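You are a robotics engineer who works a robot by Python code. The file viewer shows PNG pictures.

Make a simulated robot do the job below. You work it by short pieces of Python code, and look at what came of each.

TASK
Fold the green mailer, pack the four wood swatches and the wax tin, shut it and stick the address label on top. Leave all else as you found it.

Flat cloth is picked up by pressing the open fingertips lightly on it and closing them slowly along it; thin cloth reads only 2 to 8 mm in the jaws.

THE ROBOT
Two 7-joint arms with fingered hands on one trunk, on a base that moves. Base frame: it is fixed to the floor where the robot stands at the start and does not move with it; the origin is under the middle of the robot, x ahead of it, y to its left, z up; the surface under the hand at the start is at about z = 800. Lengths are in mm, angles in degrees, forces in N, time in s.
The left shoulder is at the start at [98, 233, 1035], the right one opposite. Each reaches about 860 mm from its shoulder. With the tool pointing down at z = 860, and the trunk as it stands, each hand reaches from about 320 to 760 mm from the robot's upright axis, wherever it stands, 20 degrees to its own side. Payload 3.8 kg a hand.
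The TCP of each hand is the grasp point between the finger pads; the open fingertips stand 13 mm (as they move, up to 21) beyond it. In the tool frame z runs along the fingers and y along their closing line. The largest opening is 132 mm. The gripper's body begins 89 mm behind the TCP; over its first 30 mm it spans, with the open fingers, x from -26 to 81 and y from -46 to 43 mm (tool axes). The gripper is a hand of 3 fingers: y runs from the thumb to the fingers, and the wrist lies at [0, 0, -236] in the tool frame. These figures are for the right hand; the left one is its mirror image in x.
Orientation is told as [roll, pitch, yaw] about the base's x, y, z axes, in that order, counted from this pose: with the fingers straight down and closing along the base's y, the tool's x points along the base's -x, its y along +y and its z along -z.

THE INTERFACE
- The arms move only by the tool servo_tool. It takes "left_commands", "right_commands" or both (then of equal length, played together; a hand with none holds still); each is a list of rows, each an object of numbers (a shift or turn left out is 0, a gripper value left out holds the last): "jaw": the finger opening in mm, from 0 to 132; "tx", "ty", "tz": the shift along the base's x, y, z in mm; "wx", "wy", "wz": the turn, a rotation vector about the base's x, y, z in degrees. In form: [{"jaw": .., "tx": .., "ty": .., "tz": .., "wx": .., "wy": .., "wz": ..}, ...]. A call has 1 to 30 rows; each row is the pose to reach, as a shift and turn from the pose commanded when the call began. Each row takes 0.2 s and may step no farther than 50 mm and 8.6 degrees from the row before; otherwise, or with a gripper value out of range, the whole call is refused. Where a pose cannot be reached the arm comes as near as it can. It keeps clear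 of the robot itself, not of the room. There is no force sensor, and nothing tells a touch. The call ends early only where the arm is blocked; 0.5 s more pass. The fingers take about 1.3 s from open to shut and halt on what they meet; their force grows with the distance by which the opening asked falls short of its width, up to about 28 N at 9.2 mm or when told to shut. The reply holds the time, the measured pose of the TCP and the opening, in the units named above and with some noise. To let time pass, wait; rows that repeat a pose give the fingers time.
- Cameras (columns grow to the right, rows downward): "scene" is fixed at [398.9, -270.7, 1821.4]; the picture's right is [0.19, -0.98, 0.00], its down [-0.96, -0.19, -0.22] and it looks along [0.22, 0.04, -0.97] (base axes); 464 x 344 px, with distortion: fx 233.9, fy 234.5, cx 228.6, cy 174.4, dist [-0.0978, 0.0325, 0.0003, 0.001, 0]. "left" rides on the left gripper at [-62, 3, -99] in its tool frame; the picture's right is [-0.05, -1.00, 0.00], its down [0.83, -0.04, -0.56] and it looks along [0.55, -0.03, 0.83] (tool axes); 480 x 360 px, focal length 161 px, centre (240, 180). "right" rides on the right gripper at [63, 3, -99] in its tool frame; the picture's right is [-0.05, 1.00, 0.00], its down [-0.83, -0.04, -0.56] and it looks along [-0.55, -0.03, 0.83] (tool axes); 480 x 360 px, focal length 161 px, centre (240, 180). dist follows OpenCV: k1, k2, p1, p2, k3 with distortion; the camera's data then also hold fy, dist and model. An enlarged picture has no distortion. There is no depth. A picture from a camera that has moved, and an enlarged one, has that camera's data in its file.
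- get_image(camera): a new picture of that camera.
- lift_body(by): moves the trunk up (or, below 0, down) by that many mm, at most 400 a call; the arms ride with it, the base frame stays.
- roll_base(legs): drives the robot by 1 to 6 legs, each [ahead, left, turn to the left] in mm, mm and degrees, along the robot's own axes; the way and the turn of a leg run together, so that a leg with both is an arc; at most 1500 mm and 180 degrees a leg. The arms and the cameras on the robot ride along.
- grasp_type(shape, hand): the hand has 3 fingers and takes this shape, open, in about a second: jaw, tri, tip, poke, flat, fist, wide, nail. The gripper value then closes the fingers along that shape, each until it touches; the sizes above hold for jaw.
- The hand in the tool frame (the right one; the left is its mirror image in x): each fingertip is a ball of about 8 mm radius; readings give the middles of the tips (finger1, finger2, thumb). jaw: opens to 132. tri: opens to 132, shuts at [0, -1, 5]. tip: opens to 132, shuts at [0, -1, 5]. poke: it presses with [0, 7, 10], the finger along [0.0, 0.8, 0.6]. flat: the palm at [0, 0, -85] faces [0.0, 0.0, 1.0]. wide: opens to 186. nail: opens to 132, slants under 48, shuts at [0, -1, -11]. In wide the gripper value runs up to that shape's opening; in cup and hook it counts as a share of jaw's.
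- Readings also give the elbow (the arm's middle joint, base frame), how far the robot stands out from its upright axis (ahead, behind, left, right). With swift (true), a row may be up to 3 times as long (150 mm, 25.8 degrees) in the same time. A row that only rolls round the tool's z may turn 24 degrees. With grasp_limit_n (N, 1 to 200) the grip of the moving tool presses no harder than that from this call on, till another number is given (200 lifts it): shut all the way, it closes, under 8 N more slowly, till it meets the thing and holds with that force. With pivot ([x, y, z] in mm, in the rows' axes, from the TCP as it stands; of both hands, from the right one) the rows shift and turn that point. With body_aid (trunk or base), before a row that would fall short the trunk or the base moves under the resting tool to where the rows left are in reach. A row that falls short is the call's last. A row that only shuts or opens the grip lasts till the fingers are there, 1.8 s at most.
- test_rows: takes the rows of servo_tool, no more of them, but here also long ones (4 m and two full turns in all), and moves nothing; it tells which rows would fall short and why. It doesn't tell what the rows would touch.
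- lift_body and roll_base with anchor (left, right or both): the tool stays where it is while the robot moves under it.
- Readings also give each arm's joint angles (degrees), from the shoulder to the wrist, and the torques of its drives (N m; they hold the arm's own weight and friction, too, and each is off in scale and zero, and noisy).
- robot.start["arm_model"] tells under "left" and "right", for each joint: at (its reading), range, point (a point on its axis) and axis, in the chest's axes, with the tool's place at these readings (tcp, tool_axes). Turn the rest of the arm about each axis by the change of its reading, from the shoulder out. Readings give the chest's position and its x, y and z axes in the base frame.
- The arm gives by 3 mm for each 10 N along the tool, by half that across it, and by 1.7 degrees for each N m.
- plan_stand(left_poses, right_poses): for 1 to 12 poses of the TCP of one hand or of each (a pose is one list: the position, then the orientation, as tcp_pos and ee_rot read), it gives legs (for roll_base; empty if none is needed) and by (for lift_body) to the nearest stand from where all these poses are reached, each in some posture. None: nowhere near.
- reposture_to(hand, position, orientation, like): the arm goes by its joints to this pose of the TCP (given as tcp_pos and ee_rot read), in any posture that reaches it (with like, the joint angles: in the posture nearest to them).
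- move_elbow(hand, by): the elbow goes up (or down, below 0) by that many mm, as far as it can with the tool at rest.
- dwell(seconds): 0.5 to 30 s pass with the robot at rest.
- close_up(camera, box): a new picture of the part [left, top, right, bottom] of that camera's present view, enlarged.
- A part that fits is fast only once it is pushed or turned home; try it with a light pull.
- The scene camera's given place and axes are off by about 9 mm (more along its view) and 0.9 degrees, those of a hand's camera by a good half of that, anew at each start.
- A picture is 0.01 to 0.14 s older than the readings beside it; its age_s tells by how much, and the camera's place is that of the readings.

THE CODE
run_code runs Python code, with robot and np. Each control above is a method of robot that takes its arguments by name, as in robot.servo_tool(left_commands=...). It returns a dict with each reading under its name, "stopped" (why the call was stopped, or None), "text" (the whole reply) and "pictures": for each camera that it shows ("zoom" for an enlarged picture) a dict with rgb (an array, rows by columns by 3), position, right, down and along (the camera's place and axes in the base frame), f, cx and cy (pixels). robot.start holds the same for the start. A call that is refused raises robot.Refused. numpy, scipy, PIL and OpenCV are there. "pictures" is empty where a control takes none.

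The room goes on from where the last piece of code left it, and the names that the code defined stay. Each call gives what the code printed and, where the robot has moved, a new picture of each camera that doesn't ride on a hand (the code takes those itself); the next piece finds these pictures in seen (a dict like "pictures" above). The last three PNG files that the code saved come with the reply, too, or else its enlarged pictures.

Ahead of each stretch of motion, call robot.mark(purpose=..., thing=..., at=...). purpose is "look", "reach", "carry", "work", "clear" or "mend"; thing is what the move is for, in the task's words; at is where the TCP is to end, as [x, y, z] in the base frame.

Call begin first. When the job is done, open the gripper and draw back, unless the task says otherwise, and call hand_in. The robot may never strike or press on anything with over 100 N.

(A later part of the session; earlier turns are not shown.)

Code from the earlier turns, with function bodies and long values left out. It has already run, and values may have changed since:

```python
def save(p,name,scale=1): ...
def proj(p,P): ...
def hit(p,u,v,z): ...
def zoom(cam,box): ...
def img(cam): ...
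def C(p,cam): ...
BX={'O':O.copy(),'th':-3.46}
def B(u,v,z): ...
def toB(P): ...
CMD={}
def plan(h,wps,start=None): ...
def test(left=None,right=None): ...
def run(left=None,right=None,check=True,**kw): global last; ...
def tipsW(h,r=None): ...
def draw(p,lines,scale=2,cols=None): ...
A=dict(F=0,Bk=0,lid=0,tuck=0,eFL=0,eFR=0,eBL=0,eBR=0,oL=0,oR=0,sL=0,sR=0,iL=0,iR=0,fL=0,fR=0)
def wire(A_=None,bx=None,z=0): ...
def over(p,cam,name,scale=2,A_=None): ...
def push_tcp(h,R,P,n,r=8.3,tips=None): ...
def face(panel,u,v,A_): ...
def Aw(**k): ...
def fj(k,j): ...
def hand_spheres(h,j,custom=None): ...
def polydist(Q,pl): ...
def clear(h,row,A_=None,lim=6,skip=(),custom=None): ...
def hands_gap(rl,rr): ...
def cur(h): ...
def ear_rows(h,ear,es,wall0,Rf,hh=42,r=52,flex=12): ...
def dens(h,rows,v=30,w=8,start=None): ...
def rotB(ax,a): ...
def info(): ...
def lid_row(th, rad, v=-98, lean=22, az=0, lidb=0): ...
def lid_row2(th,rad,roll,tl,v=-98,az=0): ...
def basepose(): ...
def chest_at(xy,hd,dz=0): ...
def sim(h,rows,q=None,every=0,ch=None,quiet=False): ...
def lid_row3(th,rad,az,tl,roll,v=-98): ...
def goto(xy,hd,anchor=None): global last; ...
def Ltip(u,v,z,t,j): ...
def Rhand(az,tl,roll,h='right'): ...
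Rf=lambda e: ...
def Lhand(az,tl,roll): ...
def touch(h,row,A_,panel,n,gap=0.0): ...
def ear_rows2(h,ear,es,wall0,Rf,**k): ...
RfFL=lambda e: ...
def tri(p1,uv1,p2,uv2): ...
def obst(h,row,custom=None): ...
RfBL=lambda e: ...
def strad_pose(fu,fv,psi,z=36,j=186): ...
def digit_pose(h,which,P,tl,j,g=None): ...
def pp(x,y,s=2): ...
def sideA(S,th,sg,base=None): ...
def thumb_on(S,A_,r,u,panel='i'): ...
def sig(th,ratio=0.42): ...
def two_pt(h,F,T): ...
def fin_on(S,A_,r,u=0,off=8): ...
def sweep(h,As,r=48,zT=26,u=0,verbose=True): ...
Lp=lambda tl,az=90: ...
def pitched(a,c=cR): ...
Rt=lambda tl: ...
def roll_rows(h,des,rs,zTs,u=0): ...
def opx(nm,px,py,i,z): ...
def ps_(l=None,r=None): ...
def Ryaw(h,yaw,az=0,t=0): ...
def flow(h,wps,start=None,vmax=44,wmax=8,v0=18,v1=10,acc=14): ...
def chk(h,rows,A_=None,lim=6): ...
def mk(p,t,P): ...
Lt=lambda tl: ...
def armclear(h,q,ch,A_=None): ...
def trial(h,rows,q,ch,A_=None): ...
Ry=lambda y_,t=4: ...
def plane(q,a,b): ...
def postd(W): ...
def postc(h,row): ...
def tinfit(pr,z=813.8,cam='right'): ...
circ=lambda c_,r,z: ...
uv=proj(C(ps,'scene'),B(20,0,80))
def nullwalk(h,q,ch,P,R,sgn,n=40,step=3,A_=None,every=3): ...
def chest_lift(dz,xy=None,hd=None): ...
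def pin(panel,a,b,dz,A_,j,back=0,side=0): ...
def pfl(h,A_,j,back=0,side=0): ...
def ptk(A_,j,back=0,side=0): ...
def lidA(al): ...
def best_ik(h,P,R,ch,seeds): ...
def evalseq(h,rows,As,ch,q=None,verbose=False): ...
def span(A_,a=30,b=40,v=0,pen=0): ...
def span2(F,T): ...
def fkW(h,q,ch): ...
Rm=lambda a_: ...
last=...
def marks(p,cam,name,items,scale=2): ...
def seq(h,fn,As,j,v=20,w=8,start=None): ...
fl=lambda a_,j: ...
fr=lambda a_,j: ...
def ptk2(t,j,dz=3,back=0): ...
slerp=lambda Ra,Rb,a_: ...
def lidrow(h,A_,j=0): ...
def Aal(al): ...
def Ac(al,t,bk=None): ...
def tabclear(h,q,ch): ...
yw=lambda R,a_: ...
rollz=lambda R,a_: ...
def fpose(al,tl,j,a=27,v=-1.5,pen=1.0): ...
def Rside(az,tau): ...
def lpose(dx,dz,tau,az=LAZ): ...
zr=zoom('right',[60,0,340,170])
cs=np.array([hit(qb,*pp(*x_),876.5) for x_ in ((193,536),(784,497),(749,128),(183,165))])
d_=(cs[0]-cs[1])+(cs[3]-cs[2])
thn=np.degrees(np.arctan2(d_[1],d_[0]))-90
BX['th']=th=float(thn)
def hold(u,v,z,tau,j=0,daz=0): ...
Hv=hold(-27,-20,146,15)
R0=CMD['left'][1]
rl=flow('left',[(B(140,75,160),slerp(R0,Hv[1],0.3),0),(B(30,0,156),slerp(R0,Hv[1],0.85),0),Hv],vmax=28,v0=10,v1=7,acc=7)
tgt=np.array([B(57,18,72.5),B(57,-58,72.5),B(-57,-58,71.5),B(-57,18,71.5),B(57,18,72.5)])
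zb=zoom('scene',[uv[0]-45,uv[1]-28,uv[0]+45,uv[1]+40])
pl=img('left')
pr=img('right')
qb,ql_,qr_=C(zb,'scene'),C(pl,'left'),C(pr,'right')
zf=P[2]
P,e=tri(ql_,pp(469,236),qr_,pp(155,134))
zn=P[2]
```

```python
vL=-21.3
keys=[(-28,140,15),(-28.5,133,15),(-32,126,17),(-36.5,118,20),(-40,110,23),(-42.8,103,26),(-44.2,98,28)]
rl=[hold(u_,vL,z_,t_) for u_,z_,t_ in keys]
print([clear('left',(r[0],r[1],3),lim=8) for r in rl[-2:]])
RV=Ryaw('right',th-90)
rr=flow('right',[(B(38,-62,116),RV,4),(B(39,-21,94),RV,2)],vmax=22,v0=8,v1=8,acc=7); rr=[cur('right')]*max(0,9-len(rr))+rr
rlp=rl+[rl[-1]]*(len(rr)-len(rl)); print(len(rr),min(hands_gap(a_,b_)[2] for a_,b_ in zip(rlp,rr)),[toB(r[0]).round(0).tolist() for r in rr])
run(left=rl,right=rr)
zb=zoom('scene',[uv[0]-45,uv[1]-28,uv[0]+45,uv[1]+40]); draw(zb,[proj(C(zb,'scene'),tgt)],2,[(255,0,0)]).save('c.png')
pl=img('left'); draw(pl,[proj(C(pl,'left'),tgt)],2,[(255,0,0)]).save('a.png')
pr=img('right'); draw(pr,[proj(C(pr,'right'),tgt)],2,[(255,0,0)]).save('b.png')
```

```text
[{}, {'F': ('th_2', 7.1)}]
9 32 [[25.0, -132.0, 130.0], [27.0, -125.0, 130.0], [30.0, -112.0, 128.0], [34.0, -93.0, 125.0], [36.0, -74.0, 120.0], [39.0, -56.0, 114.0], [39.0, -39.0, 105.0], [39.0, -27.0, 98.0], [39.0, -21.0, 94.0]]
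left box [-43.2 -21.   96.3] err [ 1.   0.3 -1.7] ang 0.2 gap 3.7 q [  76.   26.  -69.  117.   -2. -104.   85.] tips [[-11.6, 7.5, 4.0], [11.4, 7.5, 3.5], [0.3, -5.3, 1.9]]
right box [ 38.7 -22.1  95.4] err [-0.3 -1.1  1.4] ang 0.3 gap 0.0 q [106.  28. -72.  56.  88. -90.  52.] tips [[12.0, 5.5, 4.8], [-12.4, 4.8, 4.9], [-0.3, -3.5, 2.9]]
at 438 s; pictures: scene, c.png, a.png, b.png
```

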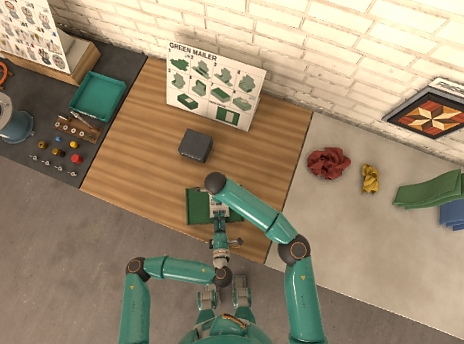

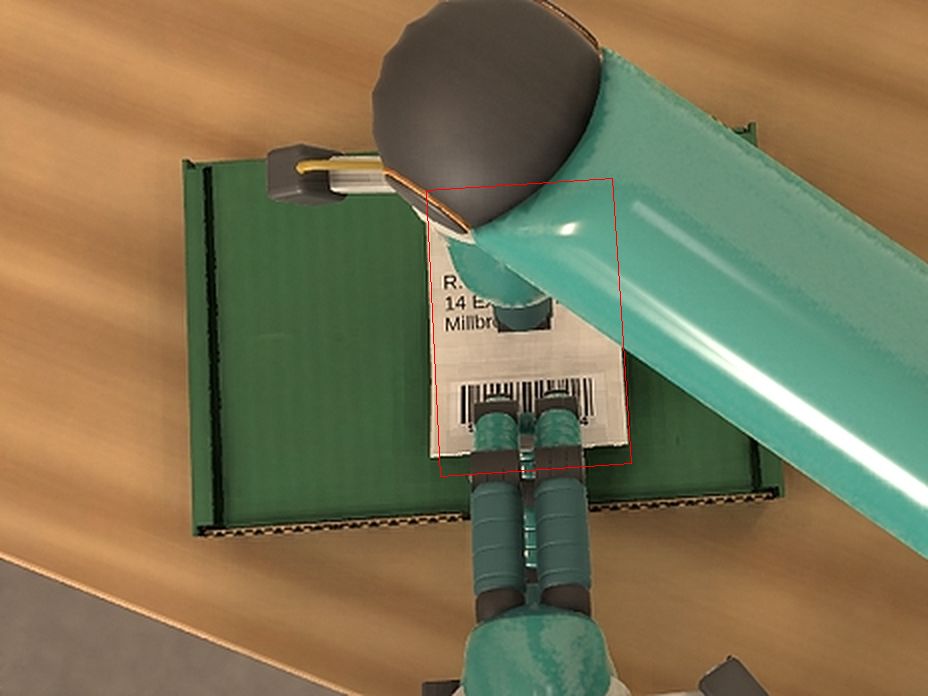

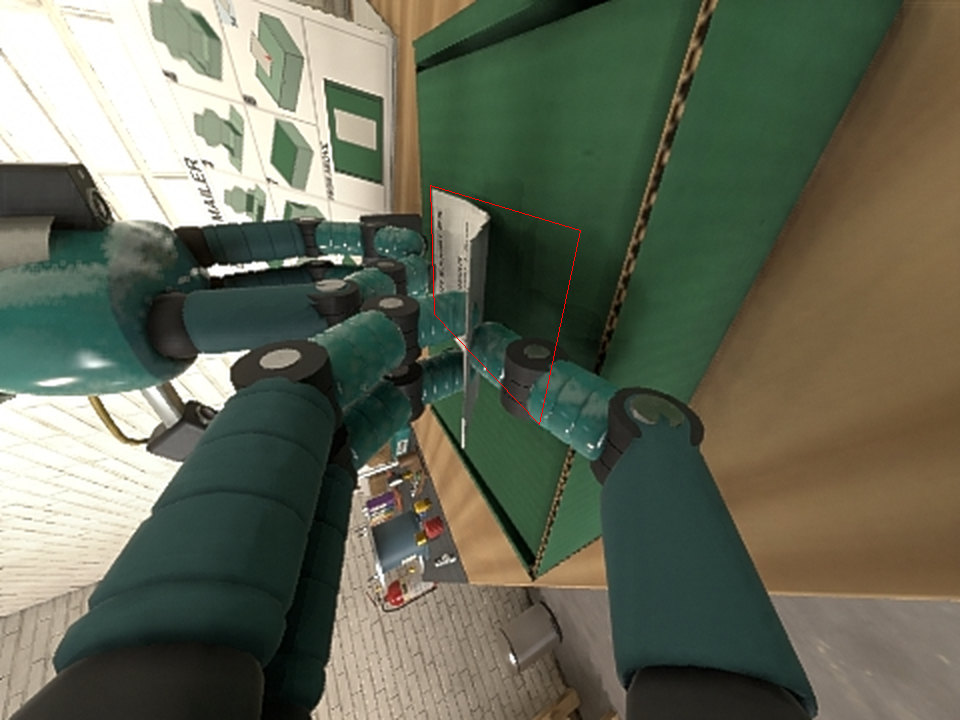

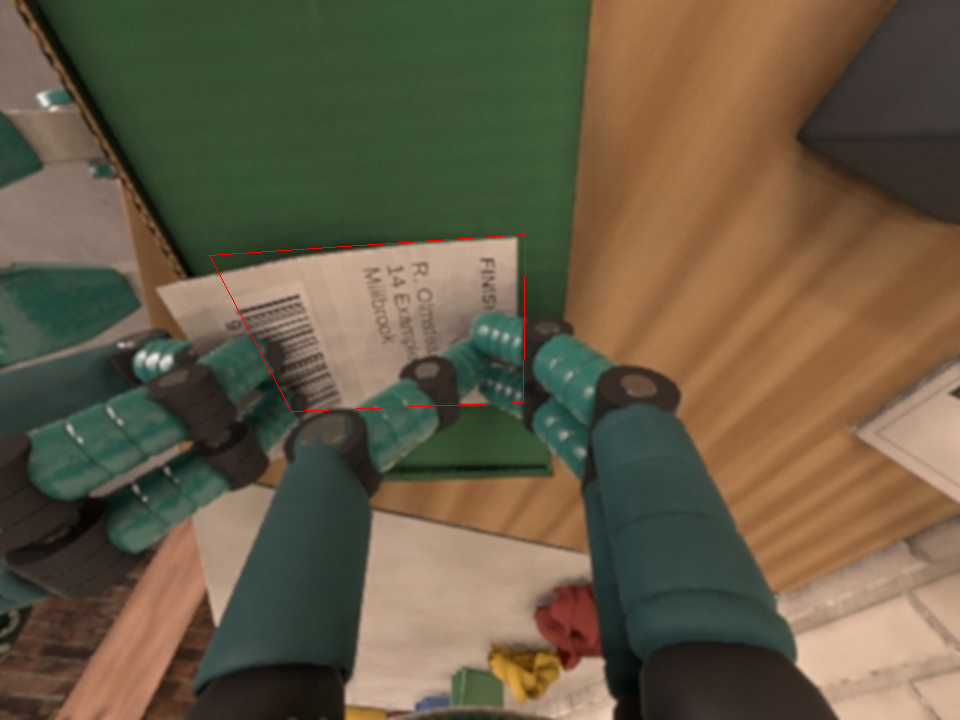

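```python
rr=plan('right',[(B(40.5,-20,87),RV,2,8),(B(40.5,-20,82.4),RV,2,2.4)])
mk('work','press the address label',rr[-1][0]); run(right=rr); print(toB(tipsW('right')).round(1))
rl=[hold(-44.5,vL,100,28,7),hold(-46,vL,102,28,14),hold(-52,vL,102,28,18),hold(-64,vL,102,28,20),hold(-80,vL+2,104,28,20)]
print([clear('left',r,lim=6) for r in rl]); print(test(rl,None))
mk('clear','address label',rl[-1][0]); run(left=rl,grasp_limit_n=200)
pl=img('left'); draw(pl,[proj(C(pl,'left'),tgt)],2,[(255,0,0)]).save('a.png')
pr=img('right'); draw(pr,[proj(C(pr,'right'),tgt)],2,[(255,0,0)]).save('b.png')
```

```text
right box [ 40.8 -20.8  84.1] err [ 0.3 -0.8  1.7] ang 0.2 gap 0.0 q [105.  27. -72.  55.  88. -89.  51.] tips [[12.2, 1.3, 2.6], [-13.0, 0.1, 2.8], [0.4, 0.5, 1.0]]
[[ 42.2  -8.6  81.5]
 [ 40.9 -33.8  81.3]
 [ 41.3 -20.4  83.1]]
[{}, {}, {'F': ('th_3', 5.4), 'lid': ('thtip', 5.5)}, {'F': ('th_3', 3.7), 'lid': ('thtip', 4.8), 'tuck': ('thtip', 4.8)}, {}]
True
left box [-80.9 -19.4 104.6] err [-0.9 -0.1  0.6] ang 0.3 gap 25.8 q [  75.   24.  -70.  123.   -4. -111.   85.] tips [[-12.4, 17.2, 5.6], [12.4, 17.1, 5.2], [-0.8, -24.3, 4.0]]
at 440 s; pictures: scene, a.png, b.png
```

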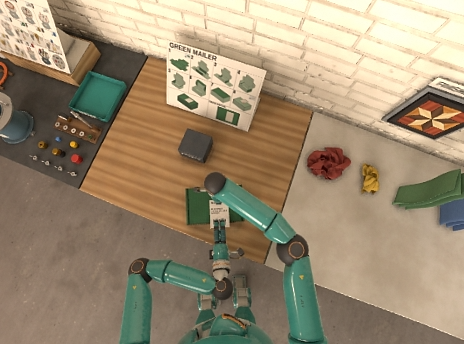

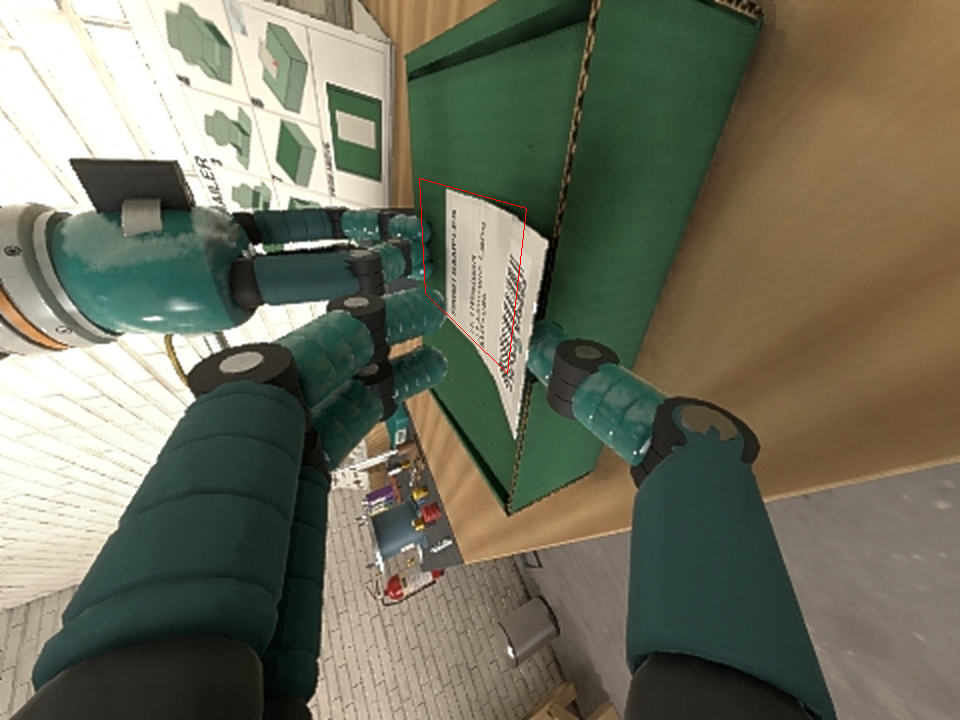

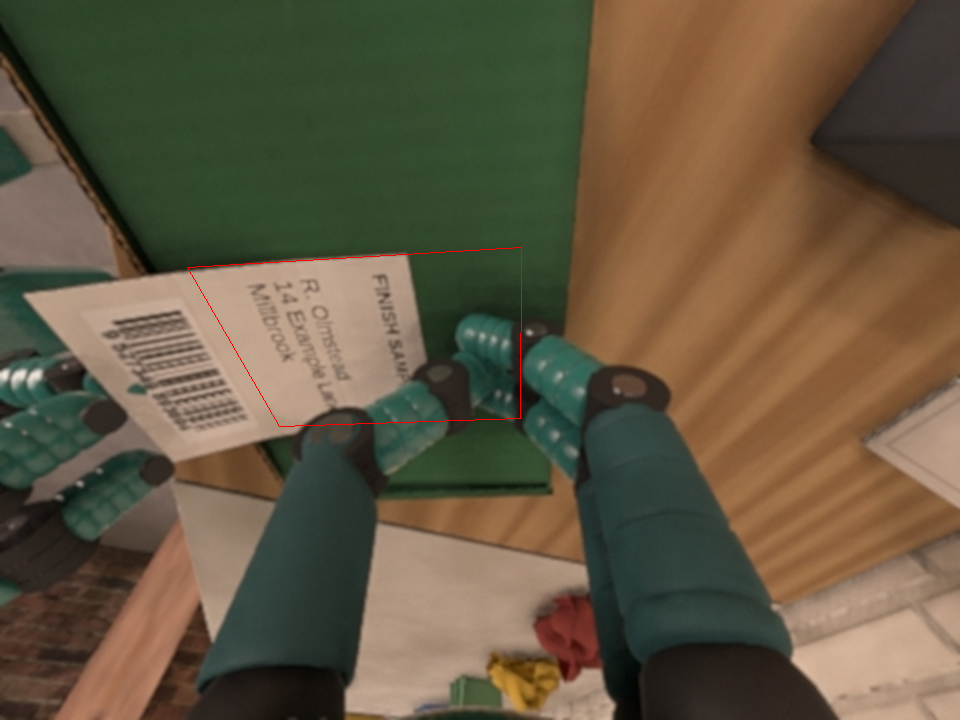

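```python
zl=zoom('left',[190,70,340,240]); save(zl,'a.png',2); zr=zoom('right',[0,110,240,260]); save(zr,'b.png',2)
zb=zoom('scene',[uv[0]-45,uv[1]-22,uv[0]+45,uv[1]+46]); draw(zb,[proj(C(zb,'scene'),tgt)],2,[(255,0,0)]).save('c.png')
print(toB(tipsW('left')).round(1)); qr_=C(pr,'right'); print(toB(hit(qr_,*pp(408,254),875.6)).round(1))
```

```text
[[-67.9 -31.9 117.1]
 [-68.2  -7.1 117.3]
 [-88.8 -20.1  81.3]]
[19.6 18.2 72.5]
at 440 s; pictures: a.png, b.png, c.png
```

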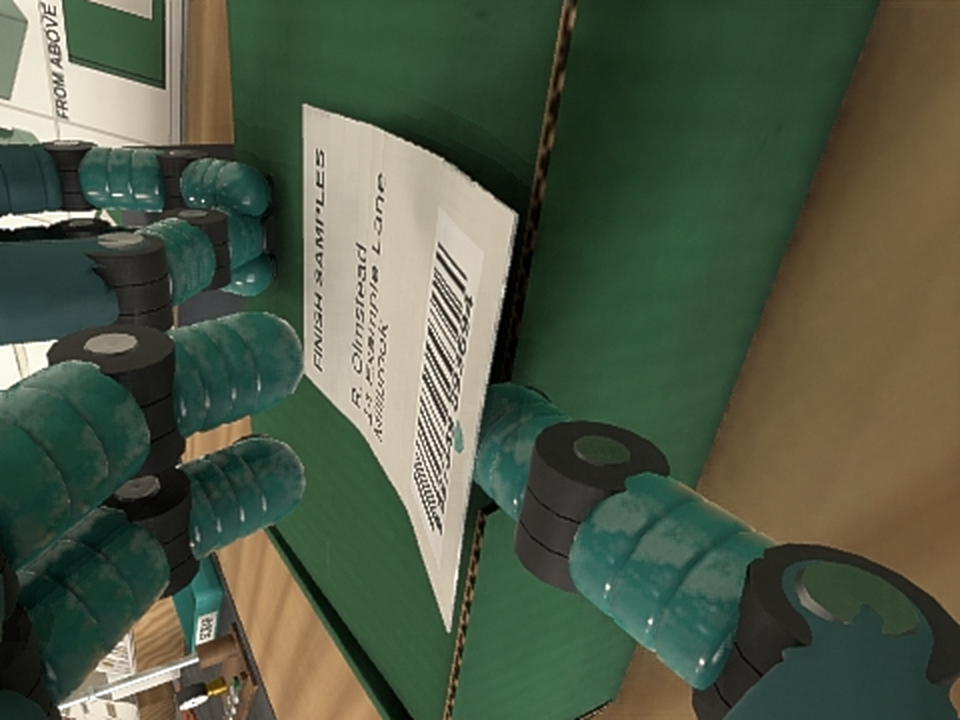

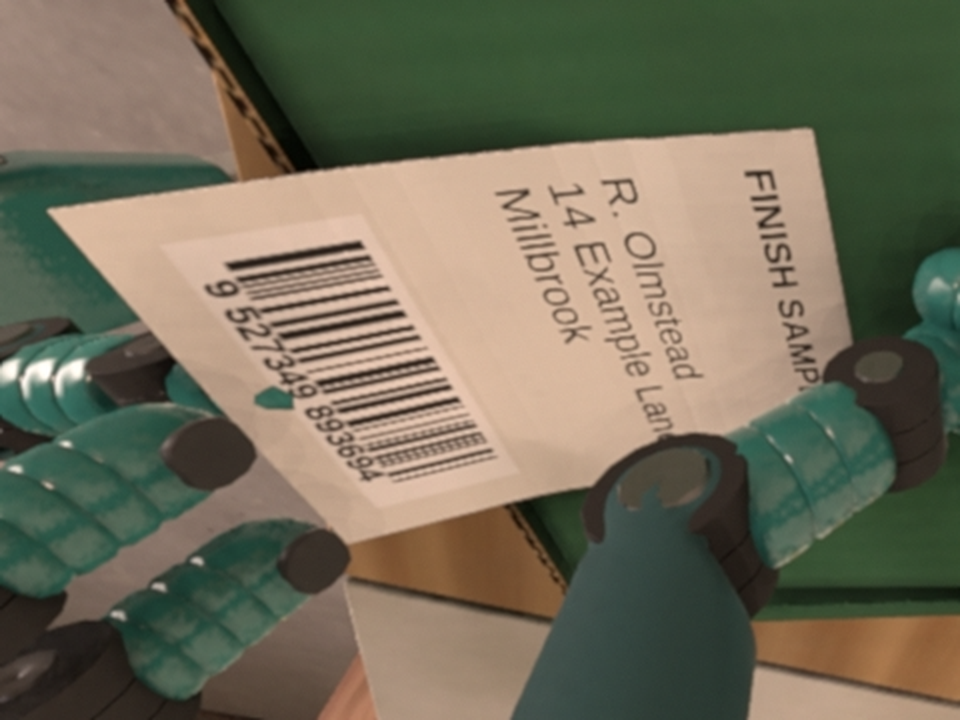

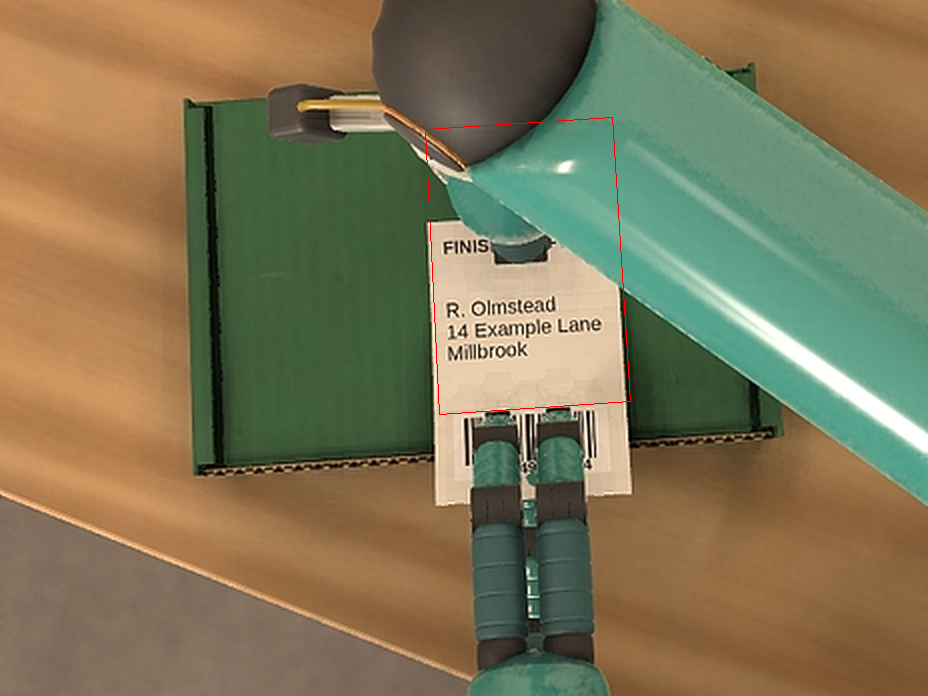

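```python
l1=[hold(-80,vL+1,104,28,12),hold(-80,vL+1,104,28,5),hold(-80,vL+1,104,28,0),hold(-80,vL+1,104,28,0)]
r1=plan('right',[(B(44,-20,124),RV,10,14)])
l2=[hold(u_,vL+0.5,z_,t_) for u_,z_,t_ in ((-78,111,24),(-74,121,18),(-67,131,13),(-55,136,10),(-42,136,10),(-33,135,10))]
print(min(hands_gap(r,r1[-1])[2] for r in l2),[clear('left',r,lim=8) for r in l1+l2],test(l1+l2,r1))
mk('mend','address label',l2[-1][0]); run(left=l1,right=r1,grasp_limit_n=14)
zl=zoom('left',[190,70,340,240]); save(zl,'a.png',2); pr=img('right'); draw(pr,[proj(C(pr,'right'),tgt)],2,[(255,0,0)]).save('b.png')
```

```text
26 [{}, {}, {}, {}, {}, {}, {}, {}, {}, {}] True
left box [-80.6 -19.2 104.6] err [-0.6  1.1  0.6] ang 0.2 gap 9.2 q [  75.   24.  -70.  123.   -4. -111.   85.] tips [[-12.2, 5.8, 3.4], [11.8, 5.9, 2.8], [-0.8, -7.9, -0.8]]
right box [ 43.9 -17.4 124.3] err [-0.1  2.6  0.3] ang 0.2 gap 8.7 q [109.  27. -70.  53.  89. -93.  50.] tips [[12.1, 12.8, 6.1], [-11.7, 12.8, 6.3], [0.1, -14.1, 3.4]]
at 442 s; pictures: scene, a.png, b.png
```

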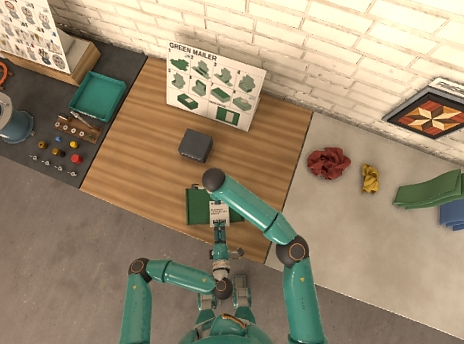

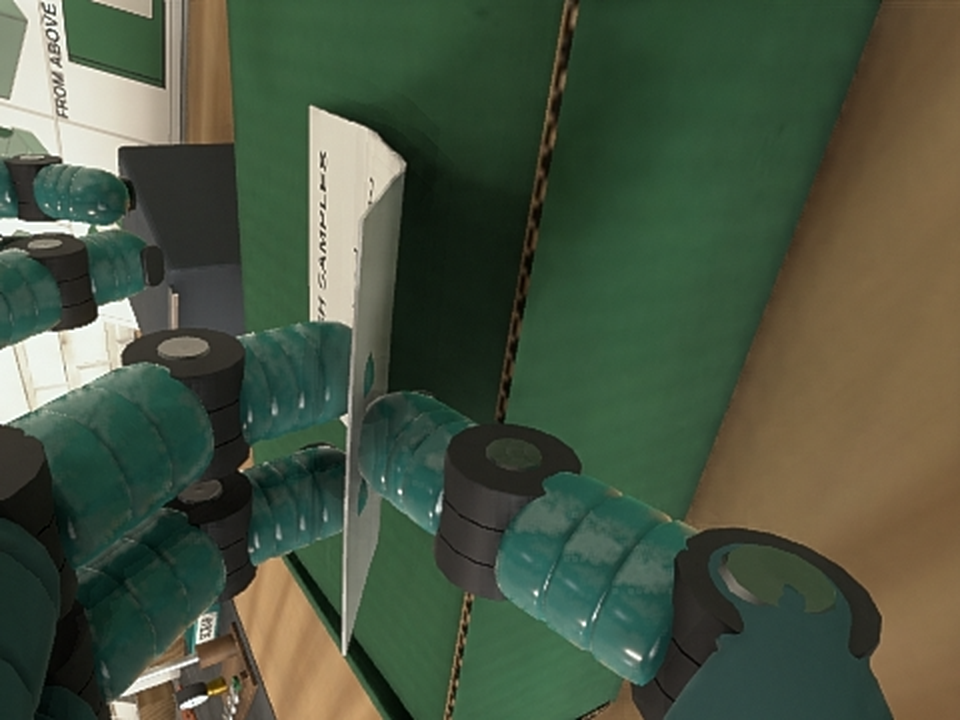

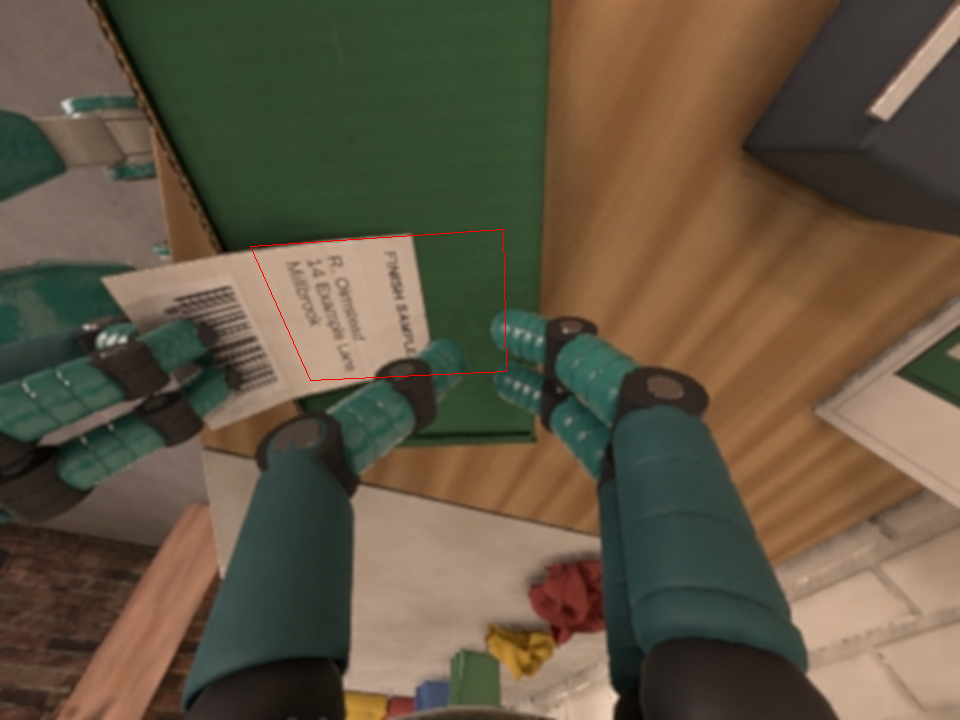

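```python
run(left=l2)
pl=img('left'); draw(pl,[proj(C(pl,'left'),tgt)],2,[(255,0,0)]).save('a.png')
pr=img('right'); draw(pr,[proj(C(pr,'right'),tgt)],2,[(255,0,0)]).save('b.png')
zb=zoom('scene',[uv[0]-45,uv[1]-28,uv[0]+45,uv[1]+40]); draw(zb,[proj(C(zb,'scene'),tgt)],2,[(255,0,0)]).save('c.png')
```

```text
left box [-31.9 -18.9 135. ] err [1.1 1.9 0. ] ang 0.4 gap 8.2 q [  78.   27.  -77.  116.  -19. -104.   90.] tips [[-12.2, 5.8, 3.4], [11.8, 5.9, 2.8], [-0.8, -6.9, 1.0]]
at 443 s; pictures: scene, a.png, b.png, c.png
```

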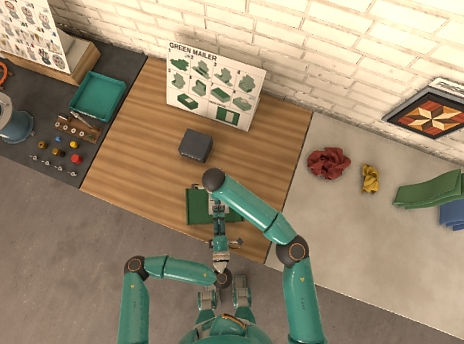

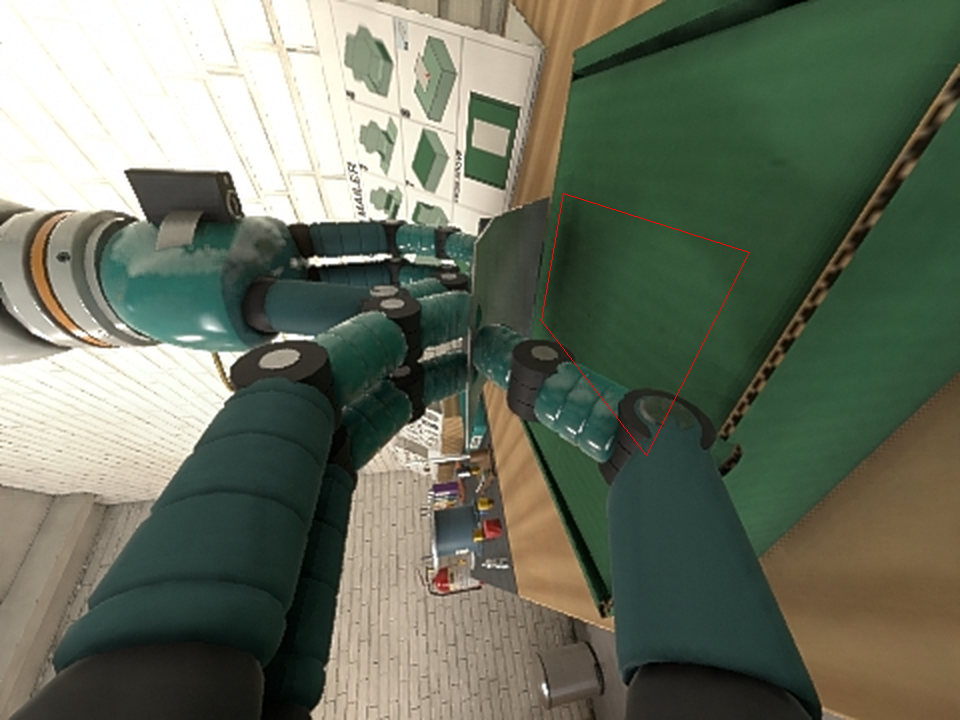

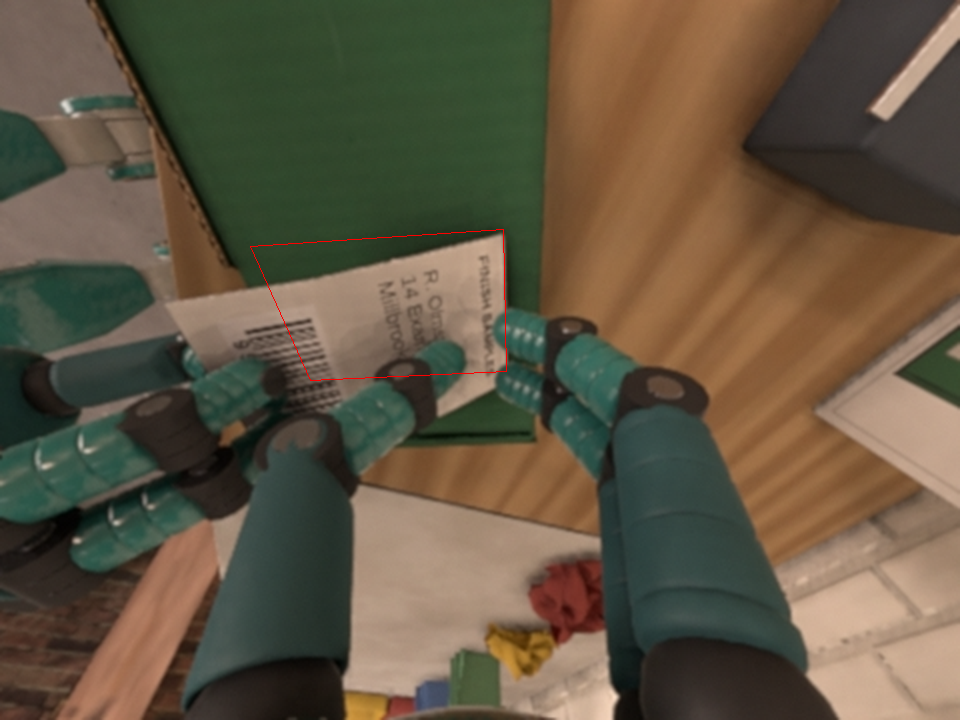

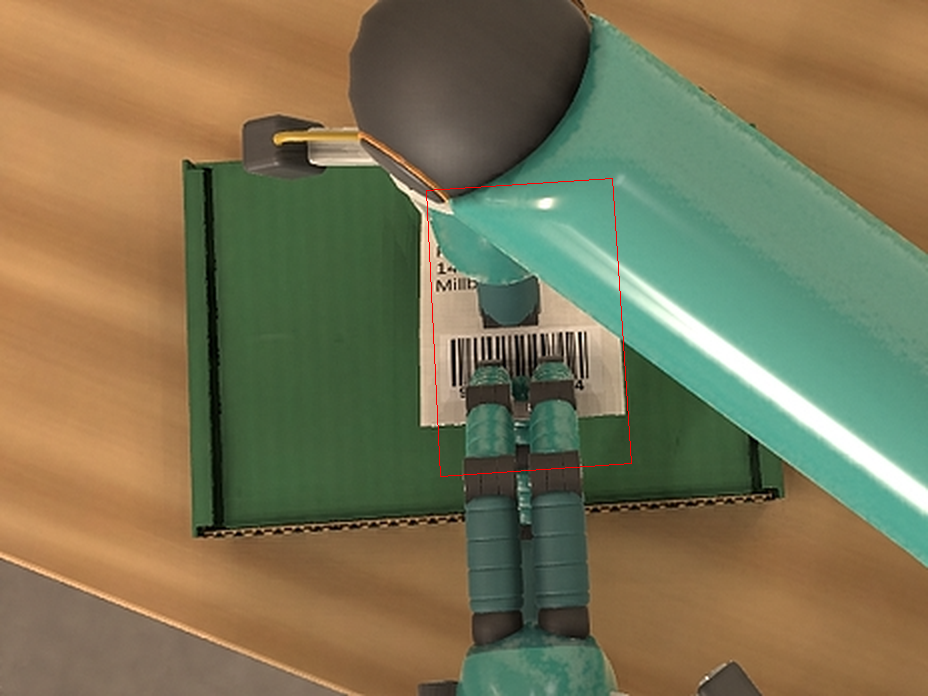

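```python
keys=[(-32,129,10),(-32.5,123,12),(-36,116,17),(-39.5,109,22),(-42.2,103,26),(-43.7,98,28)]
rl=[hold(u_,vL-0.4,z_,t_) for u_,z_,t_ in keys]
rr=[(B(u_,-21,z_),RV,10) for u_,z_ in ((43,123),(42,121),(40,117),(38,111),(36,103),(34.5,96),(34,90),(34,86),(34,83.2))]
print(min(hands_gap(a_,b_)[2] for a_,b_ in zip(rl+[rl[-1]]*3,rr)))
mk('mend','address label',rr[-1][0]); tauR=np.array(last['right_joint torques']); run(left=rl,right=rr); print(toB(tipsW('right')).round(1))
zl=zoom('left',[170,70,290,190]); draw(zl,[proj(C(zl,'left'),tgt)],2,[(255,0,0)]).save('a.png')
pr=img('right'); draw(pr,[proj(C(pr,'right'),tgt)],2,[(255,0,0)]).save('b.png')
```

```text
21
left box [-42.3 -20.1  96.9] err [ 1.4  1.6 -1.1] ang 0.1 gap 8.1 q [  76.   26.  -69.  117.   -1. -104.   86.] tips [[-12.2, 5.8, 3.4], [11.8, 5.9, 2.8], [-0.8, -6.9, 1.0]]
right box [ 34.5 -21.   87.3] err [0.5 0.  4.1] ang 0.1 gap 9.7 q [105.  28. -73.  58.  88. -89.  53.] tips [[12.3, 11.9, 4.8], [-12.3, 12.2, 5.2], [0.1, -14.1, 3.4]]
[[ 46.4  -8.7  82.5]
 [ 46.7 -33.3  82.1]
 [ 20.4 -20.9  83.9]]
at 445 s; pictures: scene, a.png, b.png
```

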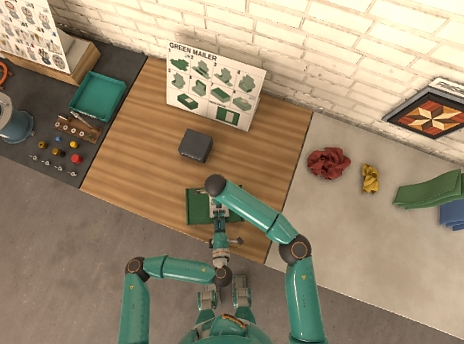

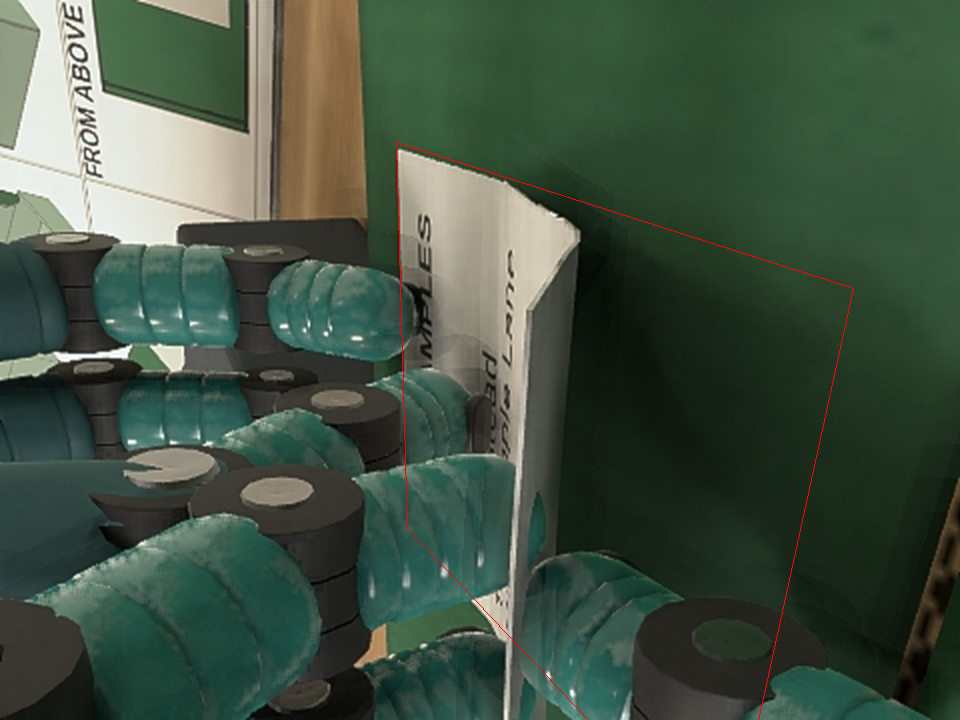

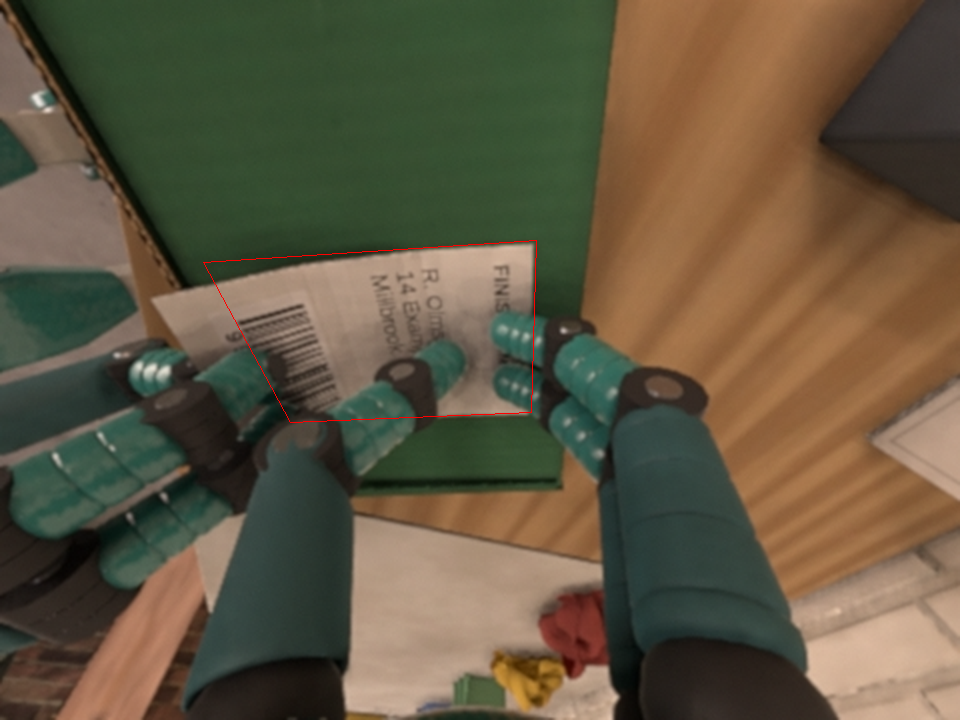

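```python
rl=[hold(-44,vL,100,28,7),hold(-45,vL,101.5,28,13),hold(-50,vL,102,28,15),hold(-60,vL,102,28,16)]
mk('clear','address label',hold(-90,20,115,28)[0]); run(left=rl,grasp_limit_n=200); print(toB(tipsW('left')).round(1))
pl=img('left'); draw(pl,[proj(C(pl,'left'),tgt)],2,[(255,0,0)]).save('a.png')
pr=img('right'); draw(pr,[proj(C(pr,'right'),tgt)],2,[(255,0,0)]).save('b.png')
```

```text
left box [-58.5 -20.1 101.6] err [ 1.5  1.2 -0.4] ang 0.1 gap 16.3 q [  76.   25.  -70.  120.   -2. -107.   86.] tips [[-12.4, 9.1, 3.5], [12.0, 8.9, 2.0], [0.1, -11.1, 0.9]]
[[-51.1 -32.5 108. ]
 [-52.5  -8.1 108.5]
 [-62.9 -20.   91.4]]
at 447 s; pictures: scene, a.png, b.png
```

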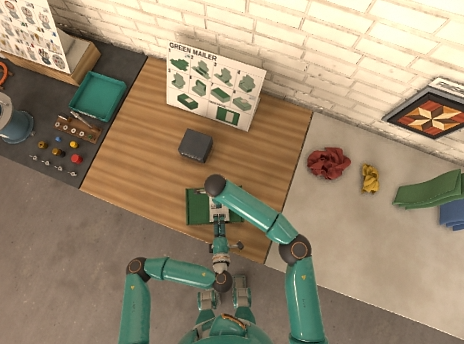

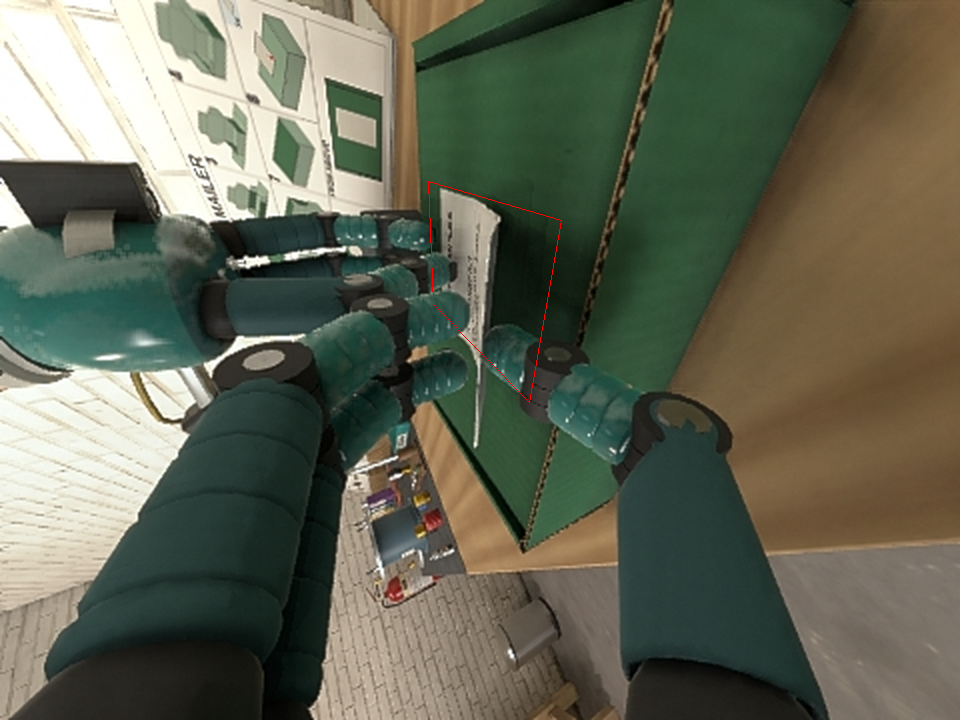

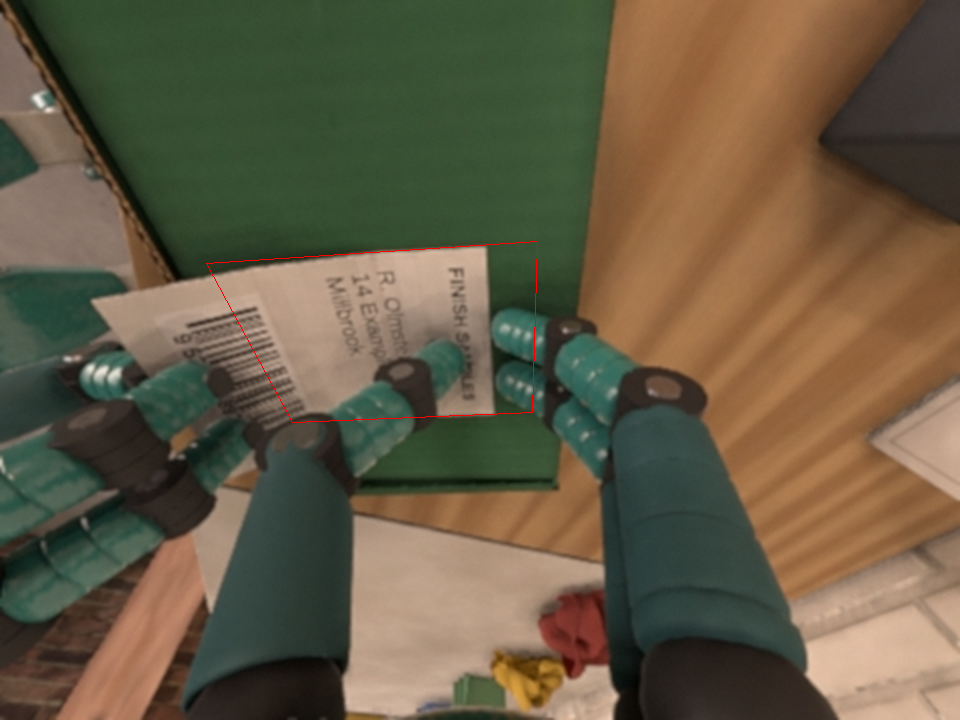

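```python
l1=[hold(-58.5,vL,101,28,6),hold(-58.5,vL,100.5,28,0),hold(-58.5,vL,100,28,0)]
l2=[hold(-55,vL,99.5,28,0),hold(-49,vL,99,28,0),hold(-44.5,vL,98.5,28,0)]
r1=plan('right',[(B(34,-21,97),RV,10,7)])
mk('mend','address label',l2[-1][0]); run(left=l1+l2,right=r1,grasp_limit_n=10); print(toB(tipsW('left')).round(1))
zl=zoom('left',[170,70,330,230]); draw(zl,[proj(C(zl,'left'),tgt)],2,[(255,0,0)]).save('a.png')
pr=img('right'); draw(pr,[proj(C(pr,'right'),tgt)],2,[(255,0,0)]).save('b.png')
```

```text
left box [-43.1 -19.   97.2] err [ 1.4  2.3 -1.3] ang 0.1 gap 6.4 q [  77.   26.  -69.  117.   -1. -104.   86.] tips [[-12.7, 5.9, 2.9], [11.8, 5.3, 2.7], [0.4, -8.7, 1.9]]
right box [ 34.5 -19.9  97.3] err [0.5 1.1 0.3] ang 0.2 gap 10.3 q [106.  28. -72.  58.  89. -90.  53.] tips [[12.3, 12.8, 5.0], [-12.5, 13.1, 4.8], [0.1, -14.1, 3.4]]
[[-37.8 -31.7 101. ]
 [-38.3  -7.2 100.6]
 [-45.6 -18.6  88.6]]
at 449 s; pictures: scene, a.png, b.png
```

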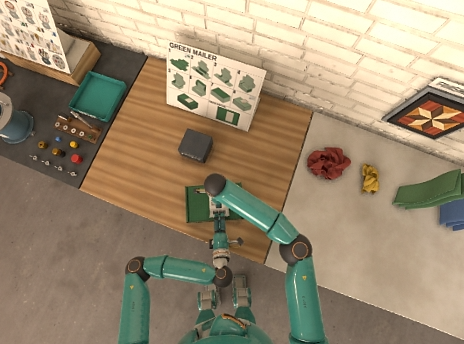

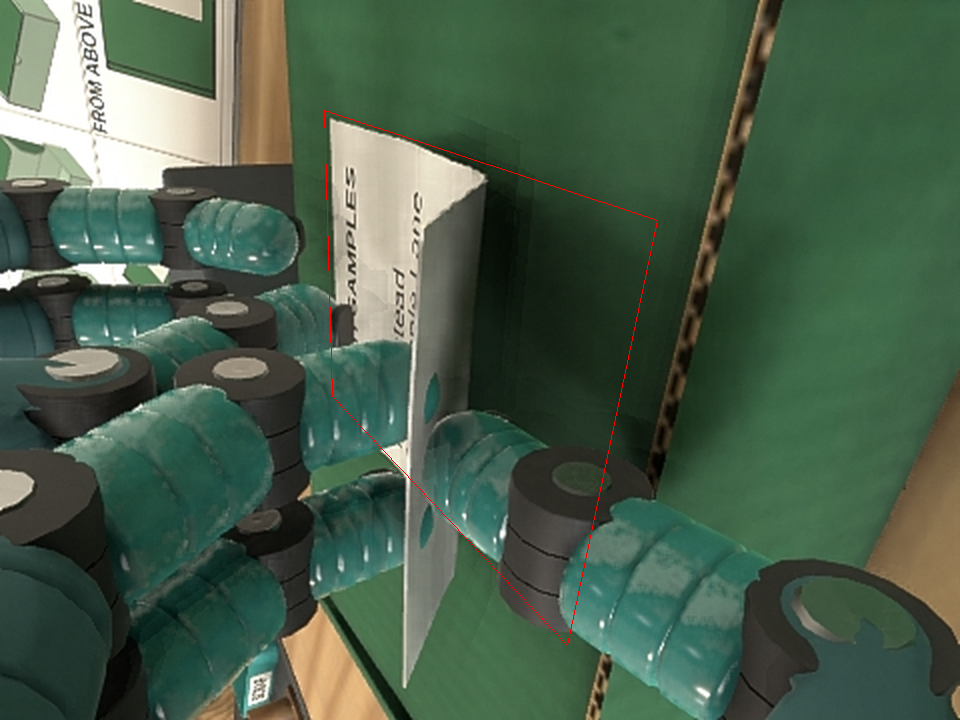

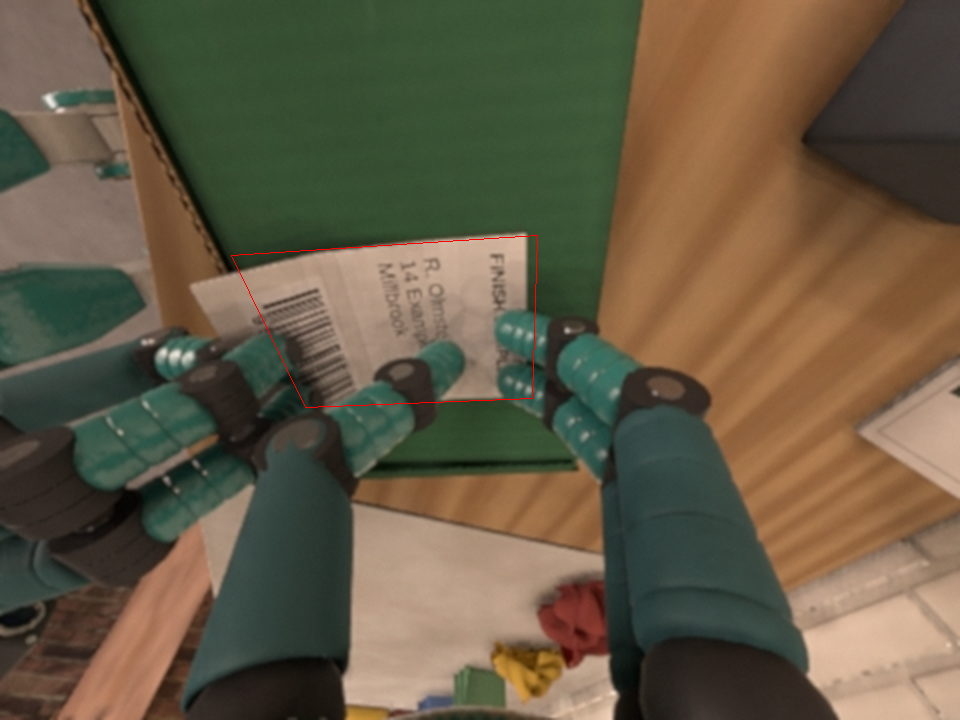

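```python
qr_=C(pr,'right')
for n,x_,z_ in (('back right',(577,470),73.6),('back edge',(641,3),72.5),('front',(82,3),72.5),('front',(228,275),72.5),('label fl',(527,234),72.6),('label fr',(530,398),72.6)): print(n,toB(hit(qr_,*pp(*x_),803.1+z_)).round(1))
zb=zoom('scene',[uv[0]-45,uv[1]-28,uv[0]+45,uv[1]+40]); draw(zb,[proj(C(zb,'scene'),tgt)],2,[(255,0,0)]).save('c.png')
pl=img('left'); over(pl,'left','a.png',2); over(pr,'right','b.png',2)
```

```text
back right [  83.7 -112.7   73.6]
back edge [81.7 73.8 72.5]
front [-63.1  83.5  72.5]
front [-61.3  11.   72.5]
label fl [53.2 18.7 72.6]
label fr [ 55.8 -57.7  72.6]
at 449 s; pictures: c.png, a.png, b.png
```

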